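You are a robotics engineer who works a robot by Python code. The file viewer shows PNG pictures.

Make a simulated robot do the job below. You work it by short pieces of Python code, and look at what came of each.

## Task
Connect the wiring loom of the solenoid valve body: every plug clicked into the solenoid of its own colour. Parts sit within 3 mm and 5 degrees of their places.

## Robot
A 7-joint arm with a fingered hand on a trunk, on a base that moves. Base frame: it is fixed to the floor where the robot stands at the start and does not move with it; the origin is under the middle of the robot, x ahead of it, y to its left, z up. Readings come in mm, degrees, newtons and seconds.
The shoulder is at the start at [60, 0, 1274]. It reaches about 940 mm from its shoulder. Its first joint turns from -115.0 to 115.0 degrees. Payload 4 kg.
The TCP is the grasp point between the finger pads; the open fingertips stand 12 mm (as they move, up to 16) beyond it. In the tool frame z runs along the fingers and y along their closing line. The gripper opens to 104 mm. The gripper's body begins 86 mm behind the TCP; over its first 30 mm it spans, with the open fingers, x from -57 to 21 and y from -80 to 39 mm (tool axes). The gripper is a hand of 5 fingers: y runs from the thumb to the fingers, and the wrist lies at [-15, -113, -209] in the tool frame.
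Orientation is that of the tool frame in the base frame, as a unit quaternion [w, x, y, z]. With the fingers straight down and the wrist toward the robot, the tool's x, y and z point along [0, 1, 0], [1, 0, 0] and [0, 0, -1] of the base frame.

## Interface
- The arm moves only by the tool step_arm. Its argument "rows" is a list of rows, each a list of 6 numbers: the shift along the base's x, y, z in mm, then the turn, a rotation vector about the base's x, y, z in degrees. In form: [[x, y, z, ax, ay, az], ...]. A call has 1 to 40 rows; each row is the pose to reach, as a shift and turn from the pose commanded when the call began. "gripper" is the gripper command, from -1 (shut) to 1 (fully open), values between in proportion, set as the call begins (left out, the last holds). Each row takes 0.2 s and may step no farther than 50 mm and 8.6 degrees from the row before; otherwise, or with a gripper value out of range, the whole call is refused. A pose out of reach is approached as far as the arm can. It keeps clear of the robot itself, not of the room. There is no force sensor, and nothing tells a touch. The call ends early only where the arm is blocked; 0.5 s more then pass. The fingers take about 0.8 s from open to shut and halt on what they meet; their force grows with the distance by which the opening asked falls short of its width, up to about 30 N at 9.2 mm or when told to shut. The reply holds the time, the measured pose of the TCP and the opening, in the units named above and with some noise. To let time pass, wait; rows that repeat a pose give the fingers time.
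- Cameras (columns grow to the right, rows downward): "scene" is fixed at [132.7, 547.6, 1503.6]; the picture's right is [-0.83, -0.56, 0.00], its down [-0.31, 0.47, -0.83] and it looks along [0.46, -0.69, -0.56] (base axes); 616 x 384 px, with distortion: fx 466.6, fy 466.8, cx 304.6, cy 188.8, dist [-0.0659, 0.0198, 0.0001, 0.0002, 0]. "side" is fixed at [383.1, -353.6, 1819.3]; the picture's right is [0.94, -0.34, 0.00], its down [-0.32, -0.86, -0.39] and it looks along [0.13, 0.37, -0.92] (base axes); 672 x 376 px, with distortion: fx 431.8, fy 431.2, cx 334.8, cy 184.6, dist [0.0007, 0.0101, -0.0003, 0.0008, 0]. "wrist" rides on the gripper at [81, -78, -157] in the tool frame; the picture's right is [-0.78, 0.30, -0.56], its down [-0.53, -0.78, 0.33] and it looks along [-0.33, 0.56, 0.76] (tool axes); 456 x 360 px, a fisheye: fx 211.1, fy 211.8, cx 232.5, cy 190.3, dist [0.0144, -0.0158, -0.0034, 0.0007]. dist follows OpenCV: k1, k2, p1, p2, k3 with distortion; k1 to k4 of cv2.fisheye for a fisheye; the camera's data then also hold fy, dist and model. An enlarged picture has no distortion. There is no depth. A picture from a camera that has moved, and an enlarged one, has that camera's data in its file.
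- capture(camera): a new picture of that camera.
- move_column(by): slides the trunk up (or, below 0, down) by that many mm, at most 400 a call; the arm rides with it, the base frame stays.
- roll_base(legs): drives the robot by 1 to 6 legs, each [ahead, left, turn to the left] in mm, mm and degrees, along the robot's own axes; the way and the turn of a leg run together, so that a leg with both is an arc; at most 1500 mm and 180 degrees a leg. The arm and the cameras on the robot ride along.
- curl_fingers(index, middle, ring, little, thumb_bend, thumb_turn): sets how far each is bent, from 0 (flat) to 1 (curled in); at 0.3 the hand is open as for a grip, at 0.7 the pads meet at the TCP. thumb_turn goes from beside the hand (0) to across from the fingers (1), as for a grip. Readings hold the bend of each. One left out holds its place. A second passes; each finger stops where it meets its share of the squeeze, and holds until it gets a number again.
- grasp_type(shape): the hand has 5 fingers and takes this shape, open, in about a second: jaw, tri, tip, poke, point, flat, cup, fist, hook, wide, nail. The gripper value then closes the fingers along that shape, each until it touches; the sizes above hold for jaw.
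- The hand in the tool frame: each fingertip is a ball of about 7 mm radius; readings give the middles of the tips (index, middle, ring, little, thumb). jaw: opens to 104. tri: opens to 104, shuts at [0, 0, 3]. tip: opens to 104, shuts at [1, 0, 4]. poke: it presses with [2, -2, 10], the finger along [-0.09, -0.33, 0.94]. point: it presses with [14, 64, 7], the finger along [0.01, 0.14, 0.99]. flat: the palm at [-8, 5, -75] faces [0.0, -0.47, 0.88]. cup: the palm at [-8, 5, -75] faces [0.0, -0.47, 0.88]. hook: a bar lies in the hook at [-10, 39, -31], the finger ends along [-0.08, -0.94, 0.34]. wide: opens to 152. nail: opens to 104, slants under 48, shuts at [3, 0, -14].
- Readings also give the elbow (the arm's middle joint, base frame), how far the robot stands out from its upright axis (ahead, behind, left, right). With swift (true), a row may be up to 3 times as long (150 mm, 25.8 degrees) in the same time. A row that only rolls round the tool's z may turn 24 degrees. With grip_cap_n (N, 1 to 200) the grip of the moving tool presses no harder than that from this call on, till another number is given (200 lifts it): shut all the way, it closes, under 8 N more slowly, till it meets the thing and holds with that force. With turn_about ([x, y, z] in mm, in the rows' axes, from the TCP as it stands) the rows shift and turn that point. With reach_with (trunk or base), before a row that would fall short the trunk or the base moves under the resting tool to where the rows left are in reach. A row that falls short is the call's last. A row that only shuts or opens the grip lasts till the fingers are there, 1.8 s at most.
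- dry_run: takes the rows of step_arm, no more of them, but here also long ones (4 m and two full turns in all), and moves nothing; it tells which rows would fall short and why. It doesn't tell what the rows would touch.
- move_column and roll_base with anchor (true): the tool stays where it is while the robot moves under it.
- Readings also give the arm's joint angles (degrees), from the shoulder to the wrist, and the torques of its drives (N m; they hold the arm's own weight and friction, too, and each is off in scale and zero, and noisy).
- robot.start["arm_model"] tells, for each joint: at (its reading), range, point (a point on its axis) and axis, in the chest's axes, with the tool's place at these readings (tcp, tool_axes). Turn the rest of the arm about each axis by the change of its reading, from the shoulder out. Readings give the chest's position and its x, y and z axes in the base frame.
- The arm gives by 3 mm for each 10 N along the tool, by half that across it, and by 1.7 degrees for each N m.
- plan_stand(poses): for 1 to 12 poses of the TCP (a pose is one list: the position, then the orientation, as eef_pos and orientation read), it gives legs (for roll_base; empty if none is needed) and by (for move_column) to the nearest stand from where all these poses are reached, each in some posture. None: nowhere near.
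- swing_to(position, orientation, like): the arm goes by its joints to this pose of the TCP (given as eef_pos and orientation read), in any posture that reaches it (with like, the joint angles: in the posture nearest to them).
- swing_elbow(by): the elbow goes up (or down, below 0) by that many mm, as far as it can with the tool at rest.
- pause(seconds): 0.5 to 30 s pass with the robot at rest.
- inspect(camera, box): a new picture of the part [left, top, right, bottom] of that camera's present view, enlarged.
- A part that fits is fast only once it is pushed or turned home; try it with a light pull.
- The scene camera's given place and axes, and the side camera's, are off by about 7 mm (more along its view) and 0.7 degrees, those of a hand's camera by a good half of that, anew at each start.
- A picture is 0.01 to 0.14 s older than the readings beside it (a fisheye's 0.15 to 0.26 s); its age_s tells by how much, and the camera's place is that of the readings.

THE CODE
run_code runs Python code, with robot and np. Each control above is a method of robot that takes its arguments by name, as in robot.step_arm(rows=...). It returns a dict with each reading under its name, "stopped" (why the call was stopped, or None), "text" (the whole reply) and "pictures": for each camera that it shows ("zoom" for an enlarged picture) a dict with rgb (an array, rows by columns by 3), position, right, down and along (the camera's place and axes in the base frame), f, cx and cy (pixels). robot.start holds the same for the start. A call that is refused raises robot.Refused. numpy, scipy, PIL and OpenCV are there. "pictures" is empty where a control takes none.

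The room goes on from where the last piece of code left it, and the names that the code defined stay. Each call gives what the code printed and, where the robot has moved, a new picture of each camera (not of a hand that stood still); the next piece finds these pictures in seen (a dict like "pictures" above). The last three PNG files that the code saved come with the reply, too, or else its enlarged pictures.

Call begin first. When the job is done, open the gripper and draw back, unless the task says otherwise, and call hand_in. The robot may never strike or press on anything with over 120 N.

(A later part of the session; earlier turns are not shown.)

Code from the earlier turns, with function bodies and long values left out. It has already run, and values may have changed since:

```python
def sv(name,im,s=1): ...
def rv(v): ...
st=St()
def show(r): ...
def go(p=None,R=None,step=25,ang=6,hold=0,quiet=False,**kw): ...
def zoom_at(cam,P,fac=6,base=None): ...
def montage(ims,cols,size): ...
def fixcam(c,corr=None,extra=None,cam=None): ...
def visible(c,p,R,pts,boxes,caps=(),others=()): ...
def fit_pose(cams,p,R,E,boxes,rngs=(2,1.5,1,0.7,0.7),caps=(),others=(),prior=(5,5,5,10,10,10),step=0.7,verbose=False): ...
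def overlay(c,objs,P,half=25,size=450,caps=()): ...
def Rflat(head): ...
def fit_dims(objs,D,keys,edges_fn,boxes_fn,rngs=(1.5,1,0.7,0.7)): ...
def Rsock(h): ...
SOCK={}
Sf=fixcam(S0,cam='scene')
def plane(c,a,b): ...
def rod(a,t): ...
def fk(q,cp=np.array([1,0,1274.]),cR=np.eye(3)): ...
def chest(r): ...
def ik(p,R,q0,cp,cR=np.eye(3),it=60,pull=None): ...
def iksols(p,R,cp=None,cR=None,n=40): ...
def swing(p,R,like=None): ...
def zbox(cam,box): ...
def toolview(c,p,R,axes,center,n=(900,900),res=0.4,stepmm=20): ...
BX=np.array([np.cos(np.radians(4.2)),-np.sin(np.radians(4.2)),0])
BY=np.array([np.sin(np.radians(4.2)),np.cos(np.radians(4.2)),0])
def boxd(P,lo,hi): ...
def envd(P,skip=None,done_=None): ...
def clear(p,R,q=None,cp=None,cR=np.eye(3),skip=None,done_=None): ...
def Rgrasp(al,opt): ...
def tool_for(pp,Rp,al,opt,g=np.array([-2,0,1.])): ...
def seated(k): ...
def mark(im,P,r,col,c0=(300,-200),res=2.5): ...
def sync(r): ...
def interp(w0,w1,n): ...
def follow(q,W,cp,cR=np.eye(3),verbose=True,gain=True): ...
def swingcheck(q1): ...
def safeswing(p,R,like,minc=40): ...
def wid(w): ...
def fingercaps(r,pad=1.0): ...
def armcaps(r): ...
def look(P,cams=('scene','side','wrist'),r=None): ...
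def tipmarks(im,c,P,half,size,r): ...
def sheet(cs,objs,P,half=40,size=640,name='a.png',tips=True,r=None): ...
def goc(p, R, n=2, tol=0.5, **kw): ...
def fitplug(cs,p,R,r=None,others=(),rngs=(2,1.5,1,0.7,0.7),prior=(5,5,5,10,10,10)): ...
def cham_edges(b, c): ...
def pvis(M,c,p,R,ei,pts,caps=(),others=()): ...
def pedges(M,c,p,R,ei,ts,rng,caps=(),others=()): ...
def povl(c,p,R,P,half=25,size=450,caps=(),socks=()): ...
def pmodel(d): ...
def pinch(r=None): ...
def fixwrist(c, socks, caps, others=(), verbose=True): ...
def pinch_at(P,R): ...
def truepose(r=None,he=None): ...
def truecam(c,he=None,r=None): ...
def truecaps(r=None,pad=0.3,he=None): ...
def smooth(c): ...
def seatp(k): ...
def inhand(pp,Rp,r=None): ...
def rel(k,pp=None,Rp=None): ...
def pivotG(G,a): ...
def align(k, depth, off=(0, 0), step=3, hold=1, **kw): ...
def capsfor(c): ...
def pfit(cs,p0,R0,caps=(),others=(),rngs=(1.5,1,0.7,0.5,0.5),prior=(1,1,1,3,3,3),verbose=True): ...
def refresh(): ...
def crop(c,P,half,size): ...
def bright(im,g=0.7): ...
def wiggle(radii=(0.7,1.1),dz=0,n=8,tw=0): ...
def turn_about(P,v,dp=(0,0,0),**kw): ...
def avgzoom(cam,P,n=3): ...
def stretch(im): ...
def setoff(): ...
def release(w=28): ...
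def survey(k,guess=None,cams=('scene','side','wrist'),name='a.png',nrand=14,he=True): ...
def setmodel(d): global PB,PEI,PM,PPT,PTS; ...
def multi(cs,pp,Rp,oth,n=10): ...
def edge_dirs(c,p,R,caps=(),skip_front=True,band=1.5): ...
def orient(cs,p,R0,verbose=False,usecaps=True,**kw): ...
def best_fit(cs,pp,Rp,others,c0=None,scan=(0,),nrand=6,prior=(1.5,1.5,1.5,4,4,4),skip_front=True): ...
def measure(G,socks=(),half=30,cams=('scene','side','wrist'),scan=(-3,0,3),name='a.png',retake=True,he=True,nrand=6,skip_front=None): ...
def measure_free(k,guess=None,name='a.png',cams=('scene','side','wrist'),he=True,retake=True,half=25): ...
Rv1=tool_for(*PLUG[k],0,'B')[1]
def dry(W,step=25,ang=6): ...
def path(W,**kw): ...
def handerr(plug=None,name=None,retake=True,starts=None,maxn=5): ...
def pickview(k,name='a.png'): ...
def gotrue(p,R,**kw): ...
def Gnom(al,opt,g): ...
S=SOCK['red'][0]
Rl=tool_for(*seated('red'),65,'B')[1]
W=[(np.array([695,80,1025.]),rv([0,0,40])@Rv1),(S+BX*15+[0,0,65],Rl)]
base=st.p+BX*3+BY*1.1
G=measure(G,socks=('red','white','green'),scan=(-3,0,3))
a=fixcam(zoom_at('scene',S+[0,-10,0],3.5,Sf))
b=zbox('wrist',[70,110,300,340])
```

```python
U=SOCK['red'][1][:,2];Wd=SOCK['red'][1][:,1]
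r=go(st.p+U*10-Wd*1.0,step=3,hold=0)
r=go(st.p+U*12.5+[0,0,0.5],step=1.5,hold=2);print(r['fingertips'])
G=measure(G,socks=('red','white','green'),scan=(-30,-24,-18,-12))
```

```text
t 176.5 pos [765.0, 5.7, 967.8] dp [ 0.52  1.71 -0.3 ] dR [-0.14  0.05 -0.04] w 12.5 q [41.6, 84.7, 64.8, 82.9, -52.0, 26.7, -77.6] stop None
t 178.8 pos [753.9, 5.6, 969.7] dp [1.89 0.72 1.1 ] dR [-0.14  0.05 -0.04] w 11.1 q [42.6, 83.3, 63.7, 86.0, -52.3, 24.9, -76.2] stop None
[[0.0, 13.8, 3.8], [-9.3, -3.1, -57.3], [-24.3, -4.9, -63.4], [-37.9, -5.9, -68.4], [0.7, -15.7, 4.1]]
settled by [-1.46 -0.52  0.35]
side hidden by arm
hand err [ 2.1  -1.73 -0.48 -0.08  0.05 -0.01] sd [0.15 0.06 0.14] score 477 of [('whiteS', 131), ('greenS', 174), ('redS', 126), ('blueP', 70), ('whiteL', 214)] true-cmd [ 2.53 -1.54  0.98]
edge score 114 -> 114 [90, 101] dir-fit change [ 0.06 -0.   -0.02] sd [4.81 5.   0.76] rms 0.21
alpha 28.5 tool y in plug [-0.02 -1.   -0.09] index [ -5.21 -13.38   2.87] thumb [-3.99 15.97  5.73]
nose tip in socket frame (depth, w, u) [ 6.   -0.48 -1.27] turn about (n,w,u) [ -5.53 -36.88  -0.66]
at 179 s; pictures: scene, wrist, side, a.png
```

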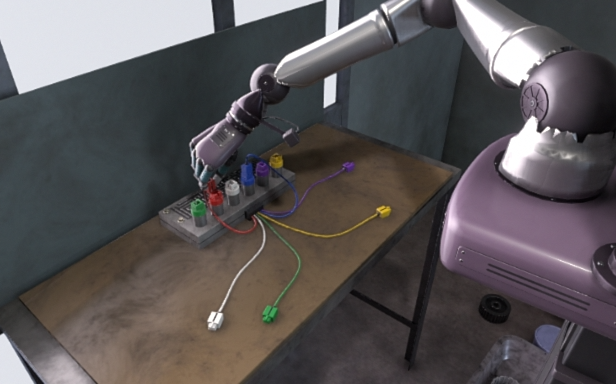

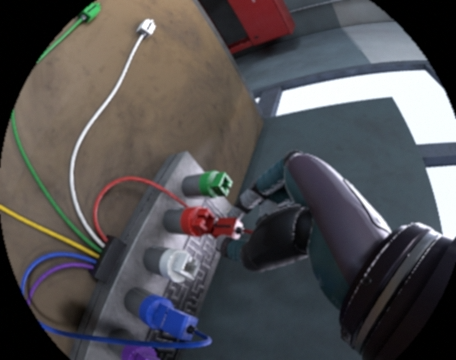

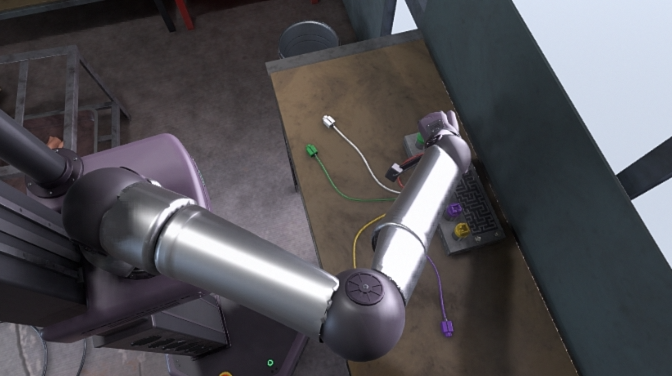

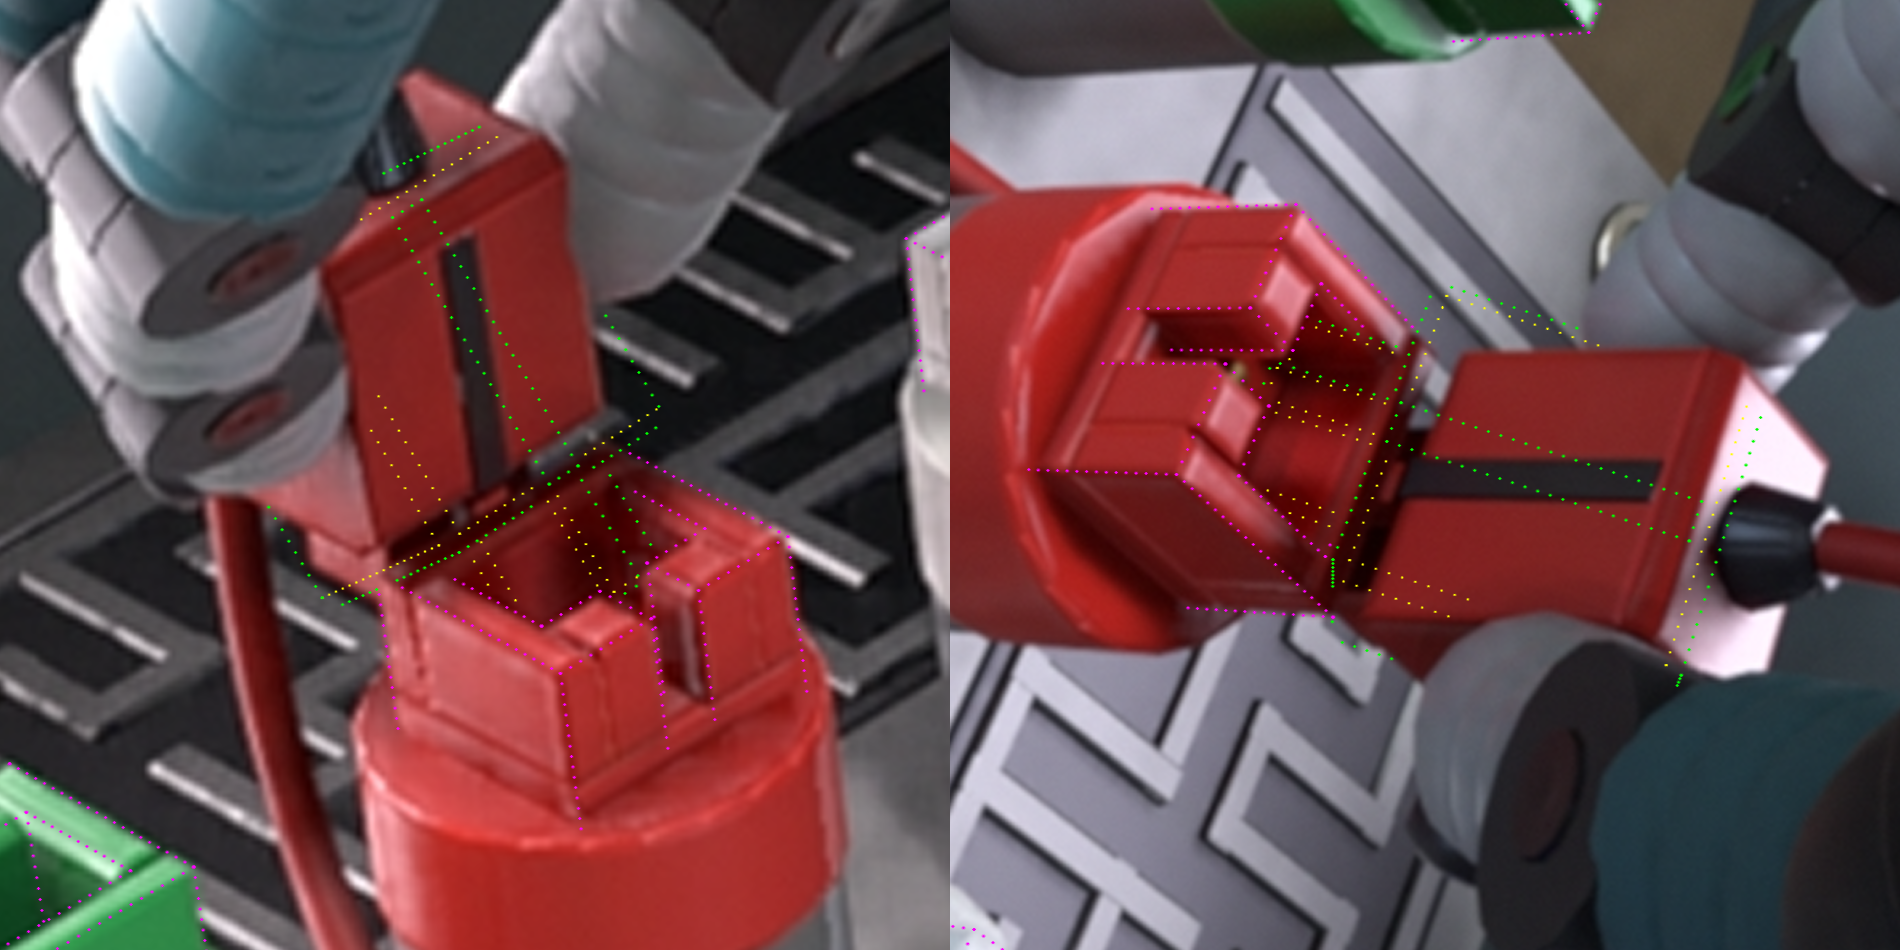

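```python
G=measure(Gnom(60,'B',[-3.5,0,3]),socks=('red','white','green'),scan=(-8,-4,0,4,8),retake=False,he=False)
```

```text
edge score 203 -> 183 [128, 122] dir-fit change [0.15 1.52 0.52] sd [1.  0.8 0.5] rms 0.49
alpha 65.7 tool y in plug [-0.02 -1.   -0.  ] index [ -3.7  -13.72   2.75] thumb [-2.6  15.77  3.39]
nose tip in socket frame (depth, w, u) [  6.69   0.19 -15.26] turn about (n,w,u) [-0.32  0.53  1.25]
at 179 s; pictures: a.png
```

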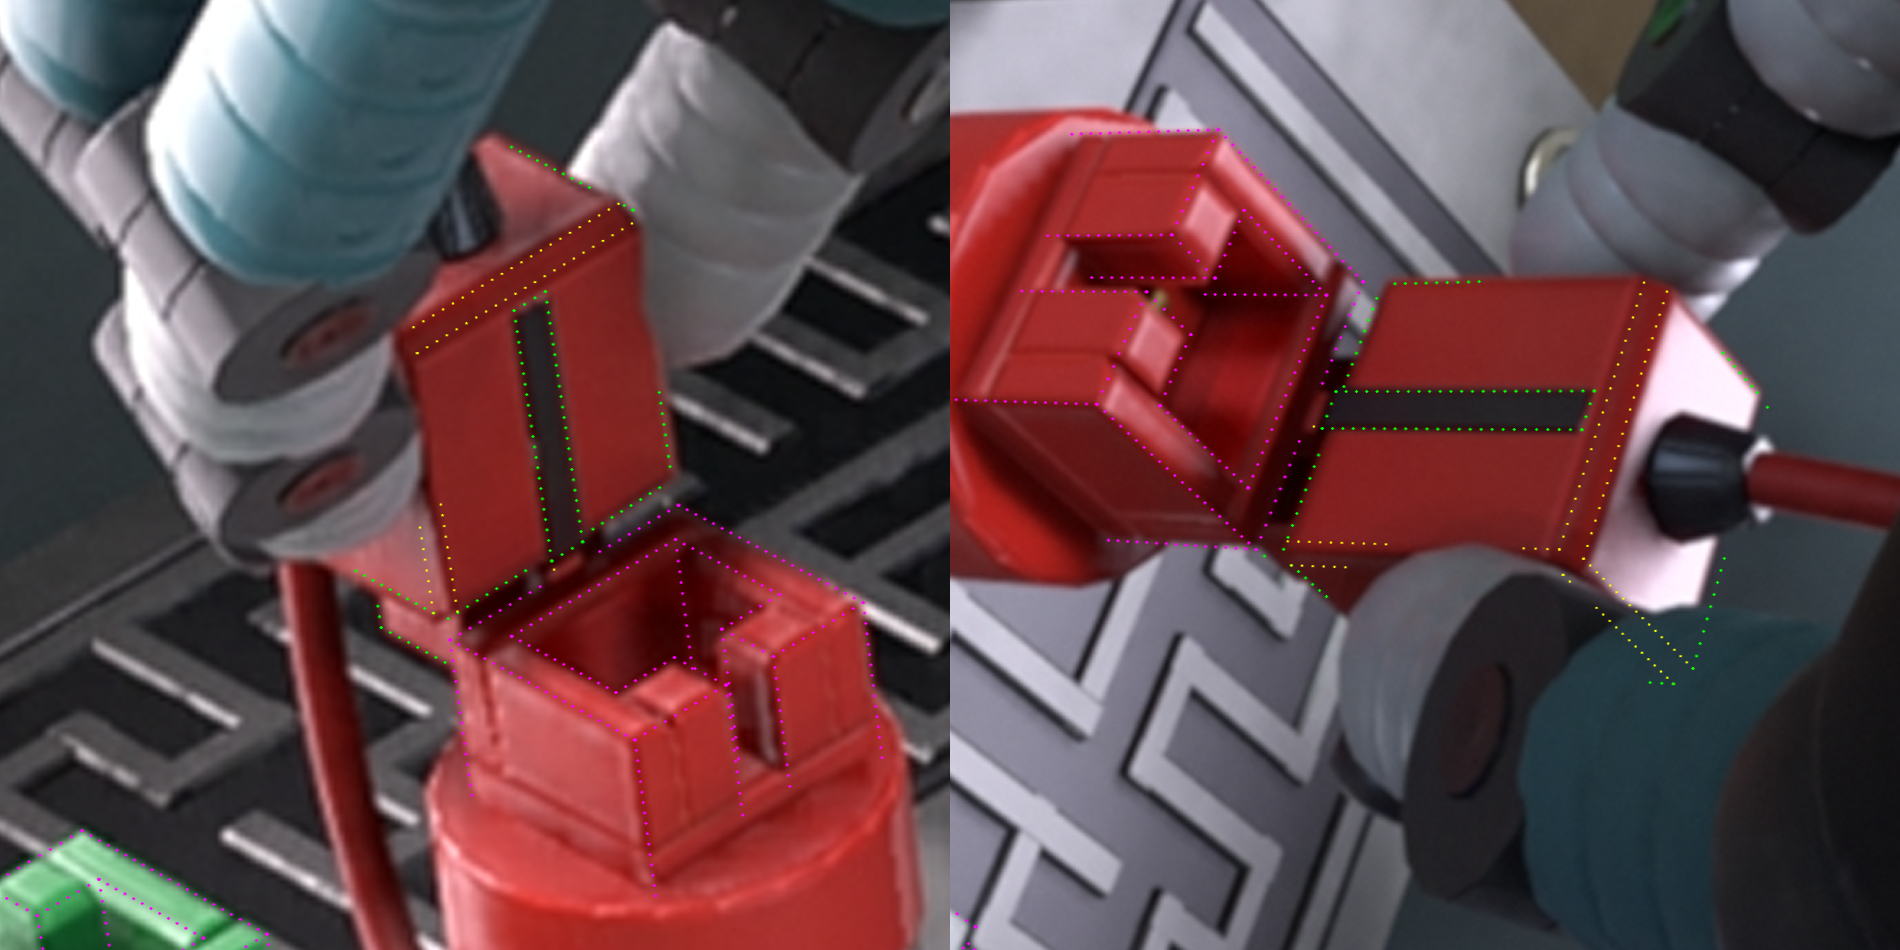

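```python
def pinchW(): p,R=truepose();return p+R@pinch()
def pivot_hand(k,deg,dp=(0,0,0)):
    w=SOCK[k][1][:,1];P=pinchW();n=int(abs(deg)/3)+1
    p,R=truepose();rows=[]
    for i in range(1,n+1):
        v=-w*deg*i/n;Q=rv(v);rows.append(np.r_[Q@(p-P)+P-p+np.array(dp)*i/n,v])
    r=robot.step_arm(rows=[[float(x) for x in q] for q in rows+[rows[-1]]*2]);st.p=st.p+rows[-1][:3];st.R=rv(rows[-1][3:])@st.R;st.last=r;show(r);return r
r=pivot_hand('red',20,U*0.5);print(r['fingertips'])
G=measure(pivotG(G,20),socks=('red','white','green'),scan=(-6,-3,0,3))
```

```text
t 180.9 pos [754.2, 6.1, 969.2] dp [1.34 1.28 0.37] dR [ 0.06 -0.05  0.09] w 11.2 q [35.6, 86.6, 67.3, 68.2, -41.0, 50.2, -76.7] stop None
[[0.8, 11.8, 4.0], [-9.3, -3.1, -57.3], [-24.3, -4.9, -63.4], [-37.9, -5.9, -68.4], [0.5, -14.1, 3.2]]
settled by [-1.84 -1.62  0.38]
hand err [ 2.76 -0.45 -0.85 -0.11 -0.    0.11] sd [0.13 0.08 0.21] score 450 of [('whiteS', 117), ('greenS', 158), ('redS', 118), ('blueP', 37), ('whiteL', 208)] true-cmd [ 2.25 -0.79 -0.1 ]
edge score 177 -> 175 [119, 10, 102] dir-fit change [ 0.41 -0.18 -0.81] sd [0.78 0.82 0.71] rms 0.82
alpha 88.0 tool y in plug [-0.   -1.    0.01] index [ -2.19 -11.36   3.72] thumb [-2.95 14.54  3.2 ]
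nose tip in socket frame (depth, w, u) [  6.68  -1.3  -15.42] turn about (n,w,u) [0.47 2.97 0.1 ]
at 181 s; pictures: scene, wrist, side, a.png
```

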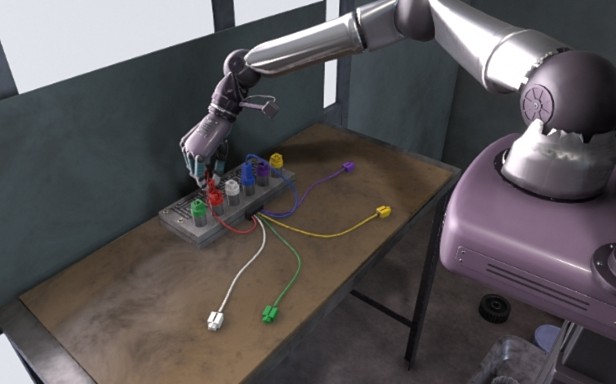

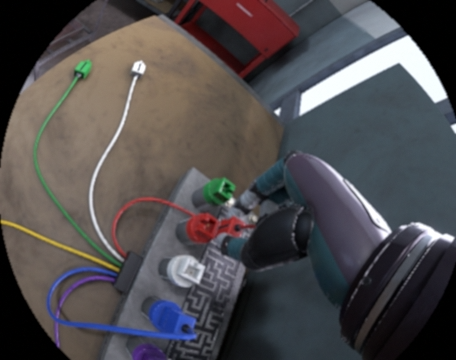

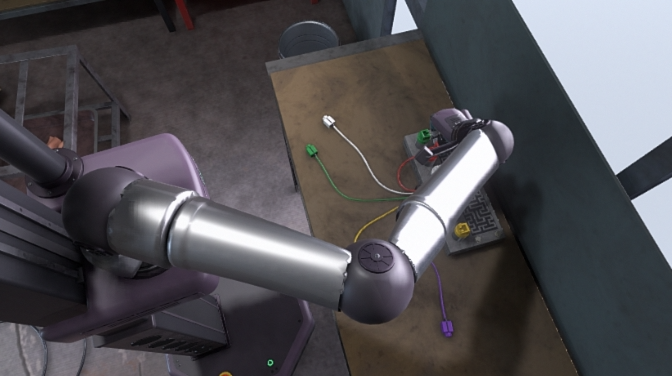

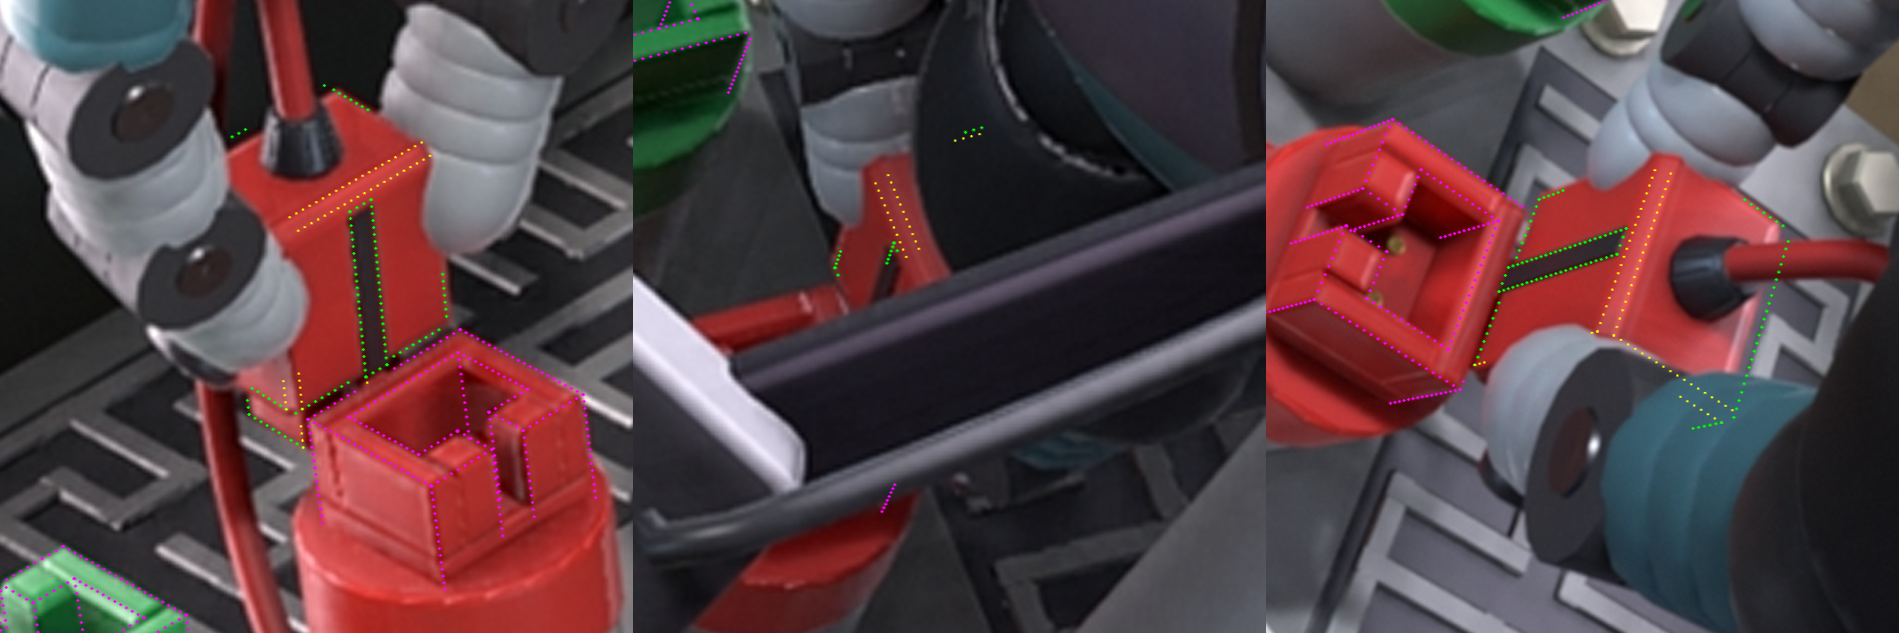

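```python
def shift(d,**kw):
    r=go(st.p+np.array(d,float),**kw);st.plug=(st.plug[0]+d,st.plug[1]);return r
shift(-U*3,step=3,quiet=True)
shift([0,0,11.],step=4,gripper=-1,grip_cap_n=16,hold=2)
r=align('red',-3.5,hold=3);print(r['fingertips'])
G=measure(G,socks=('red','white','green'),scan=(-9,-6,-3,0))
```

```text
t 182.7 pos [756.0, 5.0, 979.0] dp [ 0.14  0.39 -0.83] dR [-0.06 -0.05  0.08] w 8.8 q [35.4, 85.6, 67.6, 67.9, -40.5, 51.1, -76.5] stop None
move [-17.27  -0.13  -0.66] [0.31 2.96 0.47]
t 184.6 pos [738.0, 6.8, 978.3] dp [-0.59  2.32 -0.87] dR [ 0.07  0.08 -0.14] w 8.8 q [36.0, 85.2, 67.2, 69.3, -39.3, 52.9, -75.3] stop None
[[0.8, 11.8, 4.0], [-9.8, -3.1, -58.9], [-25.0, -3.8, -64.5], [-37.1, -5.1, -70.0], [2.2, -12.8, 2.3]]
settled by [ 0.07 -1.37  0.7 ]
hand err [ 2.12 -1.41  0.45 -0.01 -0.08  0.06] sd [0.25 0.08 0.4 ] score 386 of [('whiteS', 126), ('blueP', 40), ('whiteL', 203), ('greenL', 215)] true-cmd [ 1.6  -0.46  0.27]
edge score 214 -> 208 [150, 7, 104] dir-fit change [-1.54  0.05 -0.46] sd [1.11 0.82 0.61] rms 0.34
alpha 79.6 tool y in plug [-0.03 -1.    0.02] index [ -3.48 -10.96   3.46] thumb [-4.26 13.7   4.65]
nose tip in socket frame (depth, w, u) [-2.6  -0.1   4.42] turn about (n,w,u) [ 0.57 -8.46  1.48]
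at 185 s; pictures: scene, wrist, side, a.png
```

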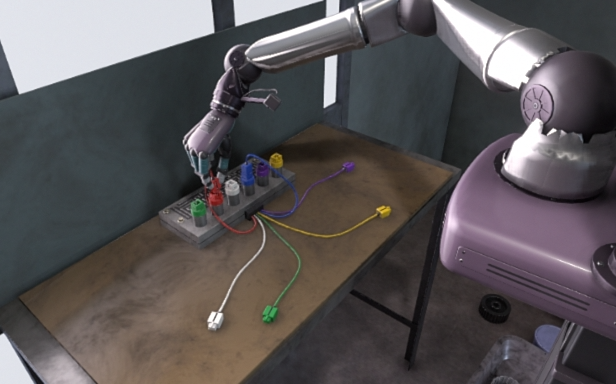

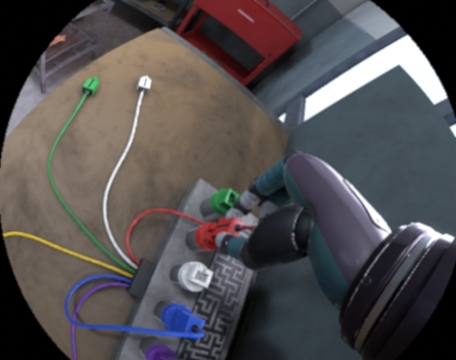

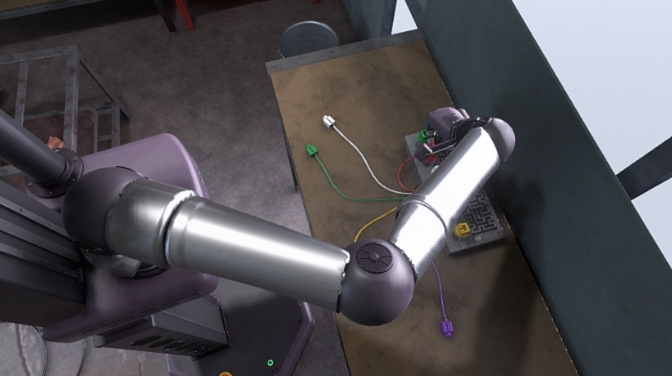

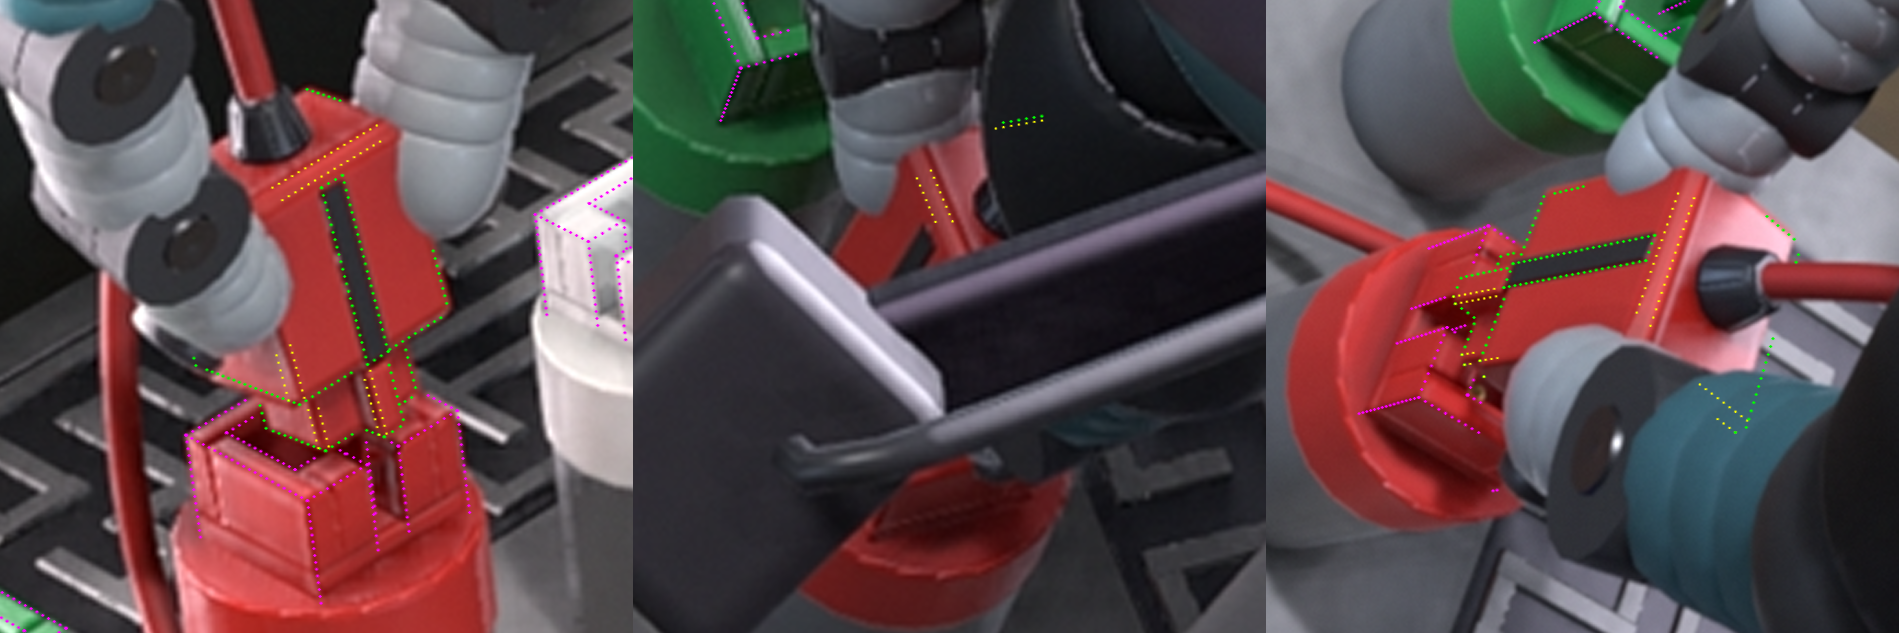

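```python
r=align('red',-2.0,hold=3);print(r['fingertips'])
G=measure(G,socks=('red','white','green'),scan=(-3,0,3))
```

```text
move [ 0.5  -0.82 -0.8 ] [ 0.87 -8.55  0.57]
t 186.5 pos [739.1, 4.0, 979.3] dp [0.02 0.35 0.93] dR [ 0.08 -0.01 -0.13] w 9.2 q [40.8, 85.0, 68.4, 77.3, -43.6, 43.6, -77.2] stop None
[[0.8, 11.8, 4.0], [-9.8, -3.1, -58.9], [-25.0, -3.8, -64.5], [-37.1, -5.1, -70.0], [2.2, -12.8, 2.3]]
settled by [-1.79 -0.18  0.33]
hand err [ 3.34 -0.59 -0.65 -0.04 -0.    0.04] sd [0.17 0.09 0.22] score 283 of [('whiteS', 129), ('greenS', 140), ('blueP', 42), ('redS', 86)] true-cmd [ 1.57 -0.43  0.6 ]
edge score 233 -> 228 [146, 24, 114] dir-fit change [ 0.95  0.21 -0.22] sd [1.34 0.79 0.65] rms 1.09
alpha 79.4 tool y in plug [-0.02 -1.    0.06] index [ -2.98 -11.28   3.63] thumb [-3.78 13.4   3.92]
nose tip in socket frame (depth, w, u) [-2.8   0.43  0.33] turn about (n,w,u) [ 2.23 -0.17  0.02]
at 187 s; pictures: scene, wrist, side, a.png
```

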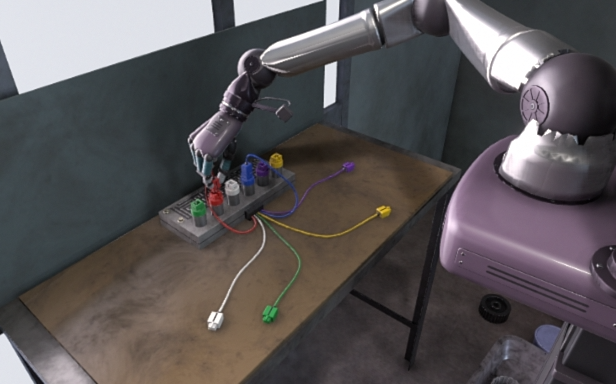

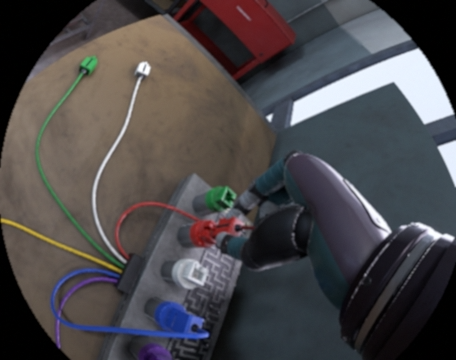

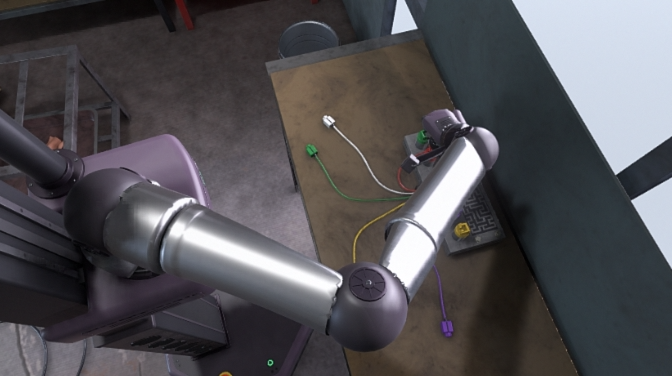

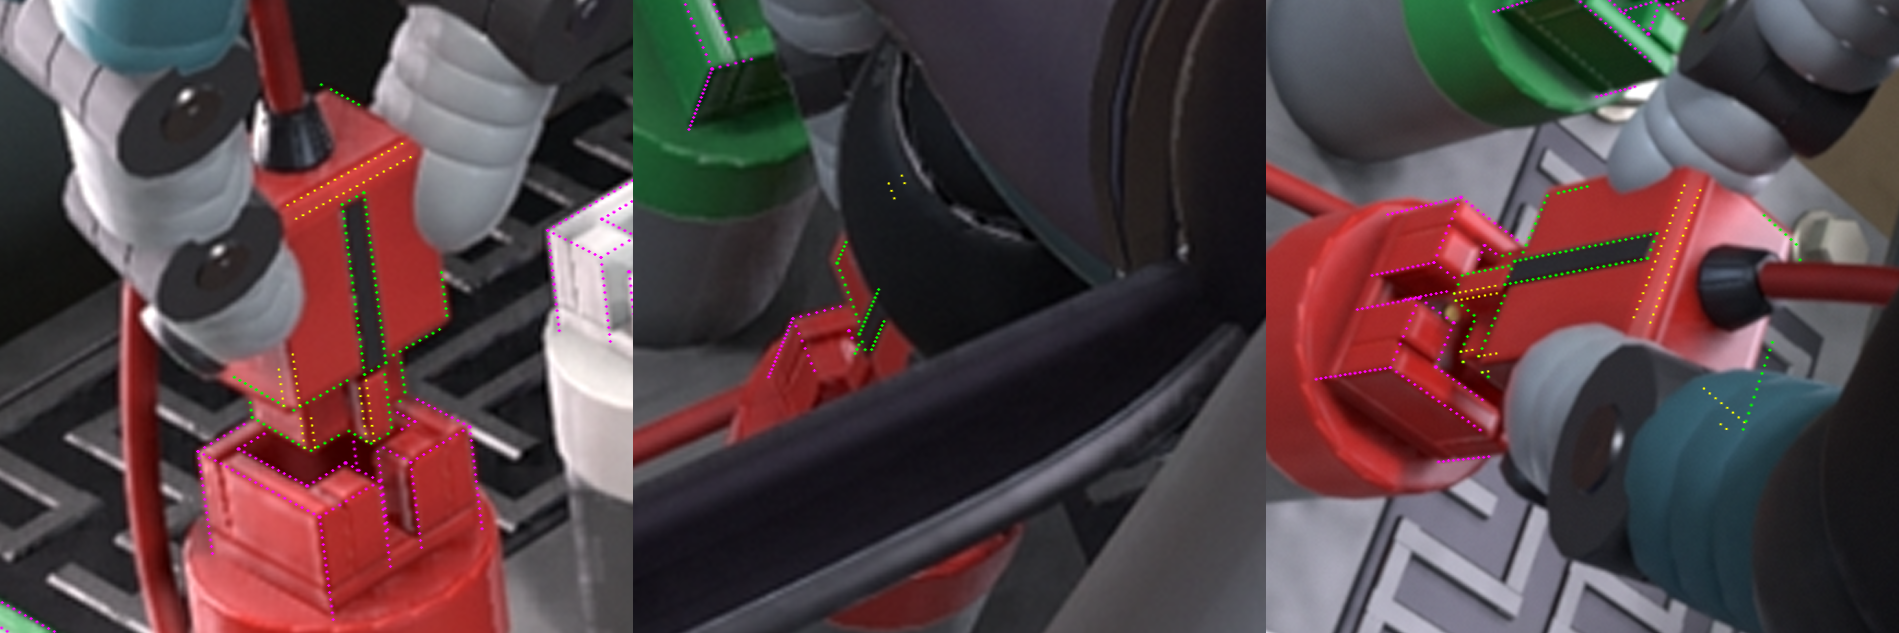

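```python
r=align('red',-1.5,off=(0,-0.2),hold=2)
r=go(st.p+[0,0,-3.5],step=1,hold=1);print(r['joint torques'])
r=wiggle((0.5,0.4),dz=-6.5,tw=0.7);print(r['joint torques'],r['fingertips'])
G=measure(G,socks=('red','white','green'),scan=(-3,0,3))
```

```text
move [ 0.5   0.28 -1.31] [ 0.01 -0.17  2.23]
t 187.4 pos [739.7, 4.0, 976.7] dp [ 0.12  0.07 -0.36] dR [-0.05  0.13  0.16] w 10.1 q [40.3, 85.9, 69.1, 75.7, -43.3, 46.1, -80.1] stop None
t 188.7 pos [739.9, 4.5, 974.5] dp [0.32 0.57 0.94] dR [-0.05  0.13  0.16] w 10.0 q [40.1, 86.2, 69.0, 75.3, -43.3, 46.1, -80.3] stop None
[-0.77, -18.05, 7.53, -1.56, 0.6, -0.23, 0.05]
t 192.9 pos [741.5, 4.2, 973.1] dp [1.92 0.27 6.04] dR [ 0.57 -0.22 -0.36] w 10.6 q [40.2, 86.5, 68.8, 75.3, -43.1, 45.4, -80.5] stop None
[-1.29, -14.22, 3.4, -1.13, -0.02, 0.32, 0.1] [[4.3, 11.3, 3.2], [-9.8, -3.1, -58.9], [-25.0, -3.8, -64.5], [-37.1, -5.1, -70.0], [4.6, -13.1, 3.7]]
settled by [-1.57 -2.1   0.3 ]
hand err [2.5  0.68 0.15 0.01 0.15 0.05] sd [0.18 0.09 0.25] score 347 of [('whiteS', 118), ('blueP', 48), ('greenS', 110), ('whiteL', 216)] true-cmd [ 2.85 -1.15  6.48]
edge score 227 -> 228 [134, 44, 109] dir-fit change [-0.13  0.17 -0.14] sd [0.84 0.62 0.54] rms 0.14
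alpha 81.1 tool y in plug [-0.04 -1.   -0.01] index [-2.07 -9.83  4.67] thumb [-0.6  14.53  5.12]
nose tip in socket frame (depth, w, u) [ 1.28 -0.39 -0.3 ] turn about (n,w,u) [-3.62  1.82  0.3 ]
at 193 s; pictures: scene, wrist, side, a.png
```

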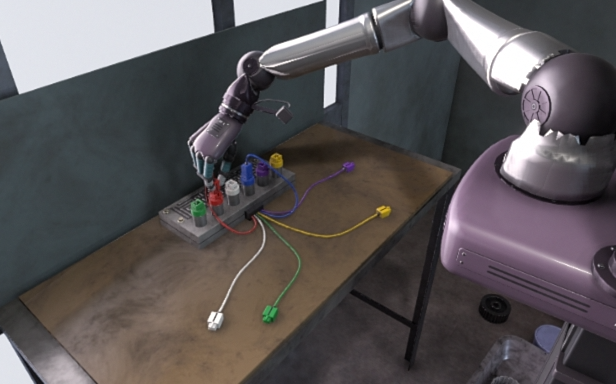

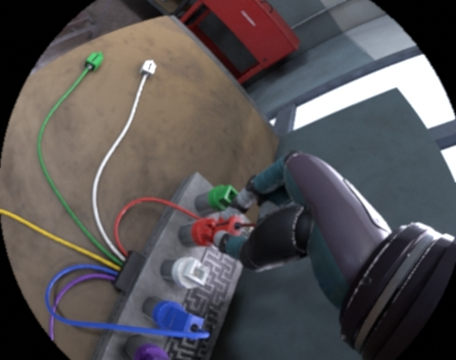

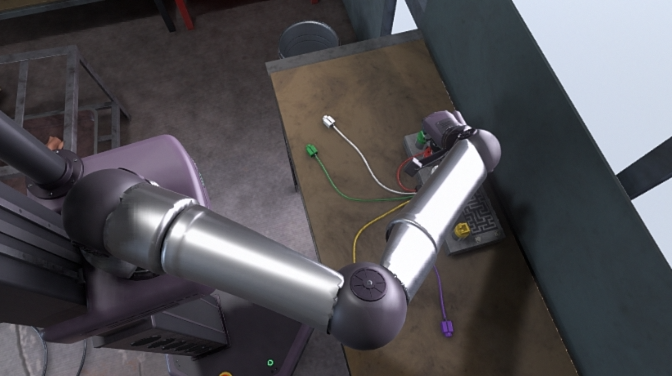

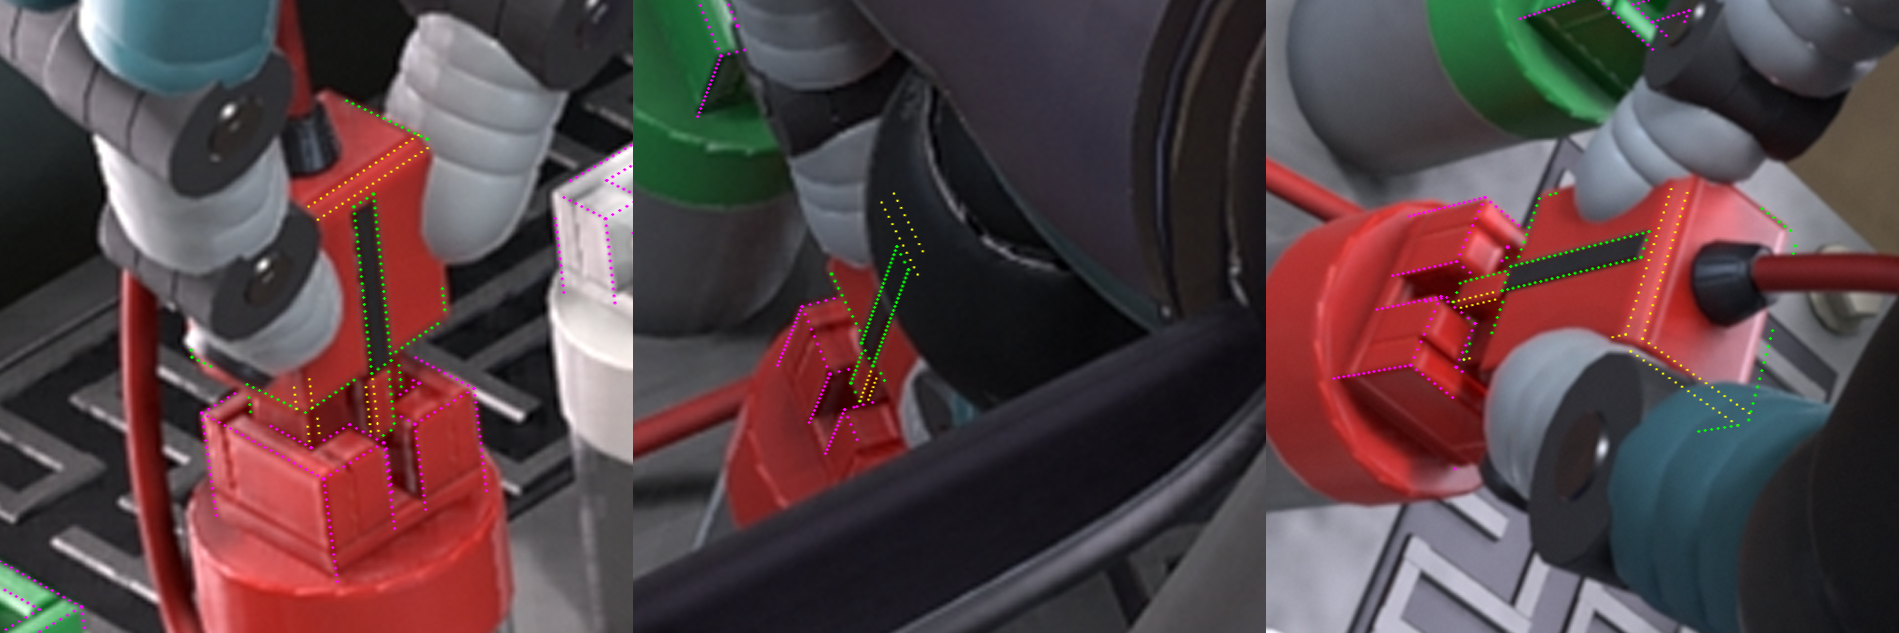

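```python
r=pivot_hand('red',8,(0,0,0.5))
r=turn_about(st.plug[0],[0,0,-2.5],hold=2);print(r['joint torques'],r['fingertips'])
G=measure_free('red',guess=st.plug)
```

```text
t 194.1 pos [741.1, 4.9, 971.1] dp [0.97 1.01 4.09] dR [ 0.15 -0.39 -0.15] w 10.9 q [36.4, 87.5, 68.9, 67.5, -39.3, 54.6, -79.9] stop None
t 194.8 pos [741.0, 4.8, 971.0] dp [0.82 0.91 3.99] dR [ 0.2  -0.24  0.06] w 10.9 q [37.0, 87.0, 68.4, 68.8, -39.3, 52.4, -77.6] stop None
[-1.03, -14.56, 3.99, 0.39, 0.46, 0.51, 0.13] [[4.3, 11.3, 3.2], [-9.8, -3.1, -58.9], [-25.0, -3.8, -64.5], [-37.1, -5.1, -70.0], [3.7, -12.4, 2.8]]
settled by [-0.06 -1.89  0.93]
hand err [-0.63  0.59 -0.79 -0.07 -0.15 -0.01] sd [0.21 0.09 0.31] score 198 of [('whiteS', 89), ('blueP', 26), ('greenS', 55), ('whiteL', 180)] true-cmd [ 0.13 -0.4   4.14]
edge score 155 -> 151 [106, 61, 43] dir-fit change [0.29 1.54 0.64] sd [1.43 2.52 1.72] rms 0.23
alpha 87.4 tool y in plug [-0.05 -1.   -0.01] index [ -1.35 -10.32   7.39] thumb [-0.63 13.38  6.99]
nose tip in socket frame (depth, w, u) [ 2.42 -0.27  0.01] turn about (n,w,u) [-1.18  0.6   0.77]
at 195 s; pictures: scene, wrist, side, a.png
```

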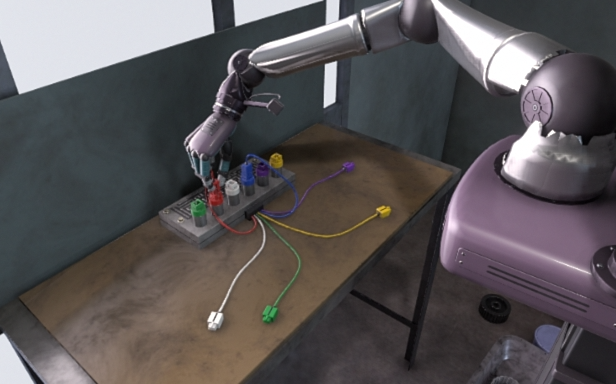

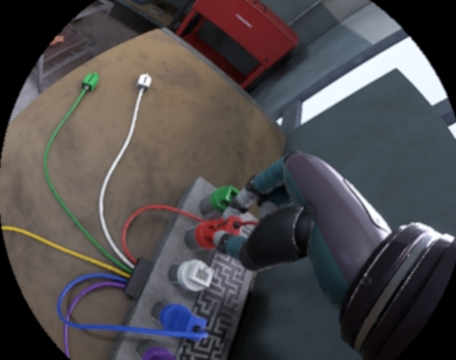

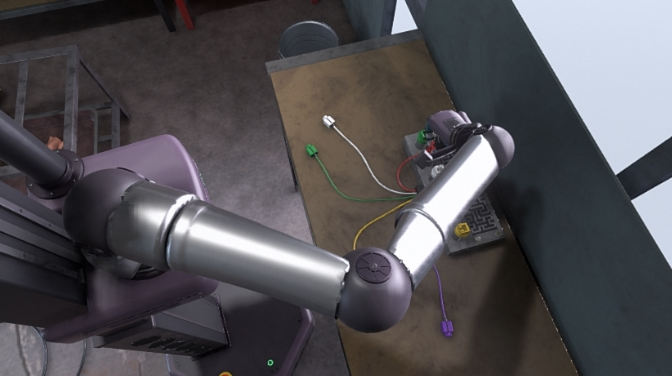

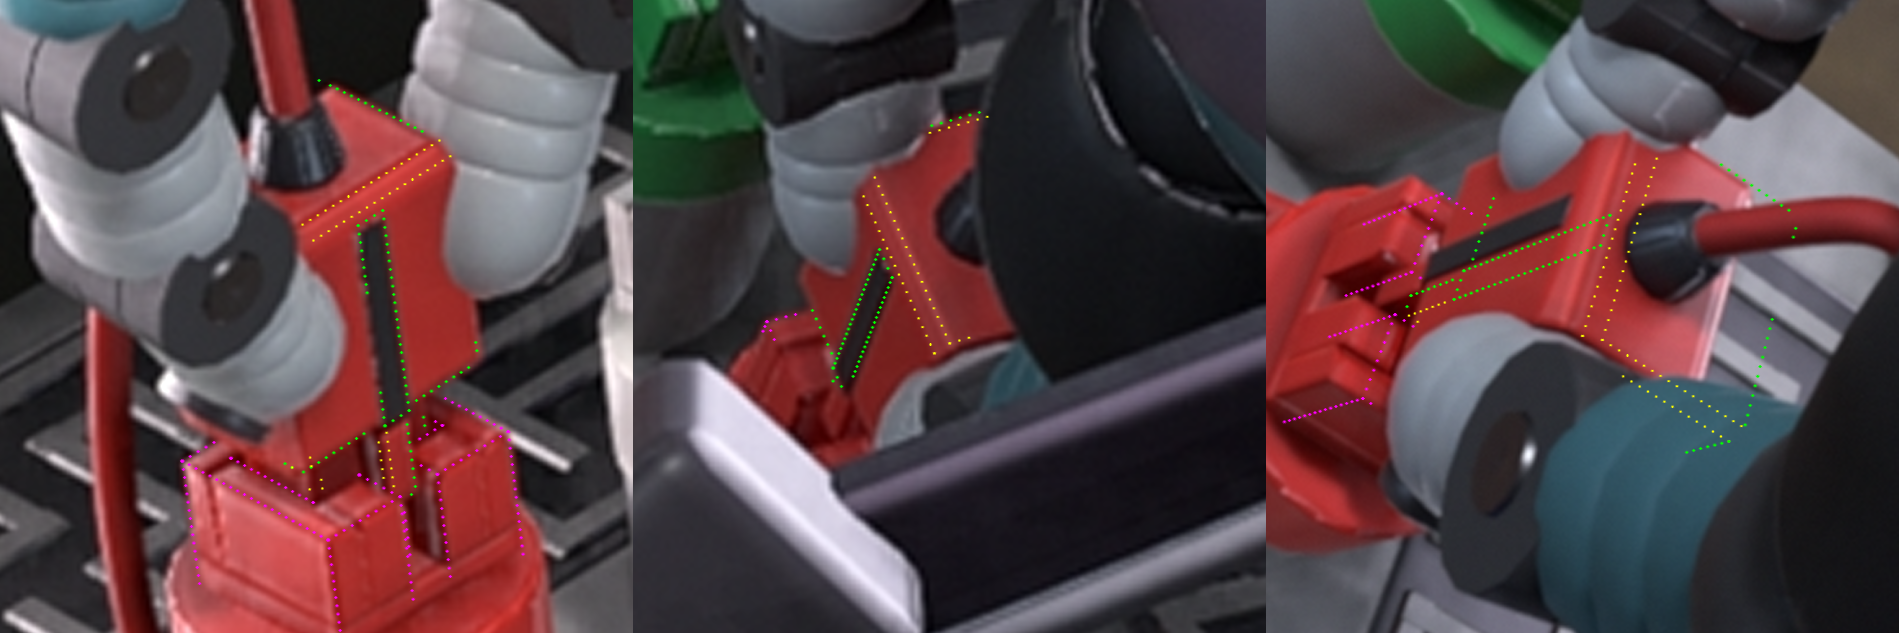

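```python
r=go(st.p+[0,0,-4.5],step=1.2,hold=2);print(r['joint torques'],r['fingertips'])
st.off=np.array([2.6,-1.0,4.5]);st.he=np.array([2.5,0,0,0,0,0.])
G=measure_free('red',guess=(st.plug[0]+[0,0,-4],st.plug[1]))
```

```text
t 196.2 pos [742.7, 4.6, 967.4] dp [2.52 0.71 4.89] dR [ 0.09 -0.23 -0.17] w 10.9 q [36.8, 87.5, 68.2, 68.3, -39.3, 52.3, -78.0] stop None
[-1.34, -15.0, 4.43, 0.19, 0.36, 0.55, 0.02] [[4.3, 11.3, 3.2], [-9.8, -3.1, -58.9], [-25.0, -3.8, -64.5], [-37.1, -5.1, -70.0], [5.0, -13.1, 3.2]]
settled by [-0.72 -0.99  0.36]
hand err [ 2.29 -1.01  0.19 -0.02 -0.08  0.08] sd [0.25 0.09 0.4 ] score 383 of [('whiteS', 121), ('blueP', 40), ('whiteL', 212), ('greenL', 223)] true-cmd [ 4.08 -1.29  5.44]
edge score 204 -> 201 [120, 49, 90] dir-fit change [ 0.4   0.6  -0.25] sd [0.8  0.73 0.64] rms 0.14
alpha 86.0 tool y in plug [-0.04 -1.    0.01] index [-2.39 -9.84  4.51] thumb [-1.45 14.54  4.99]
nose tip in socket frame (depth, w, u) [ 6.92 -0.29 -0.37] turn about (n,w,u) [-0.16 -0.99 -0.05]
at 196 s; pictures: scene, wrist, side, a.png
```

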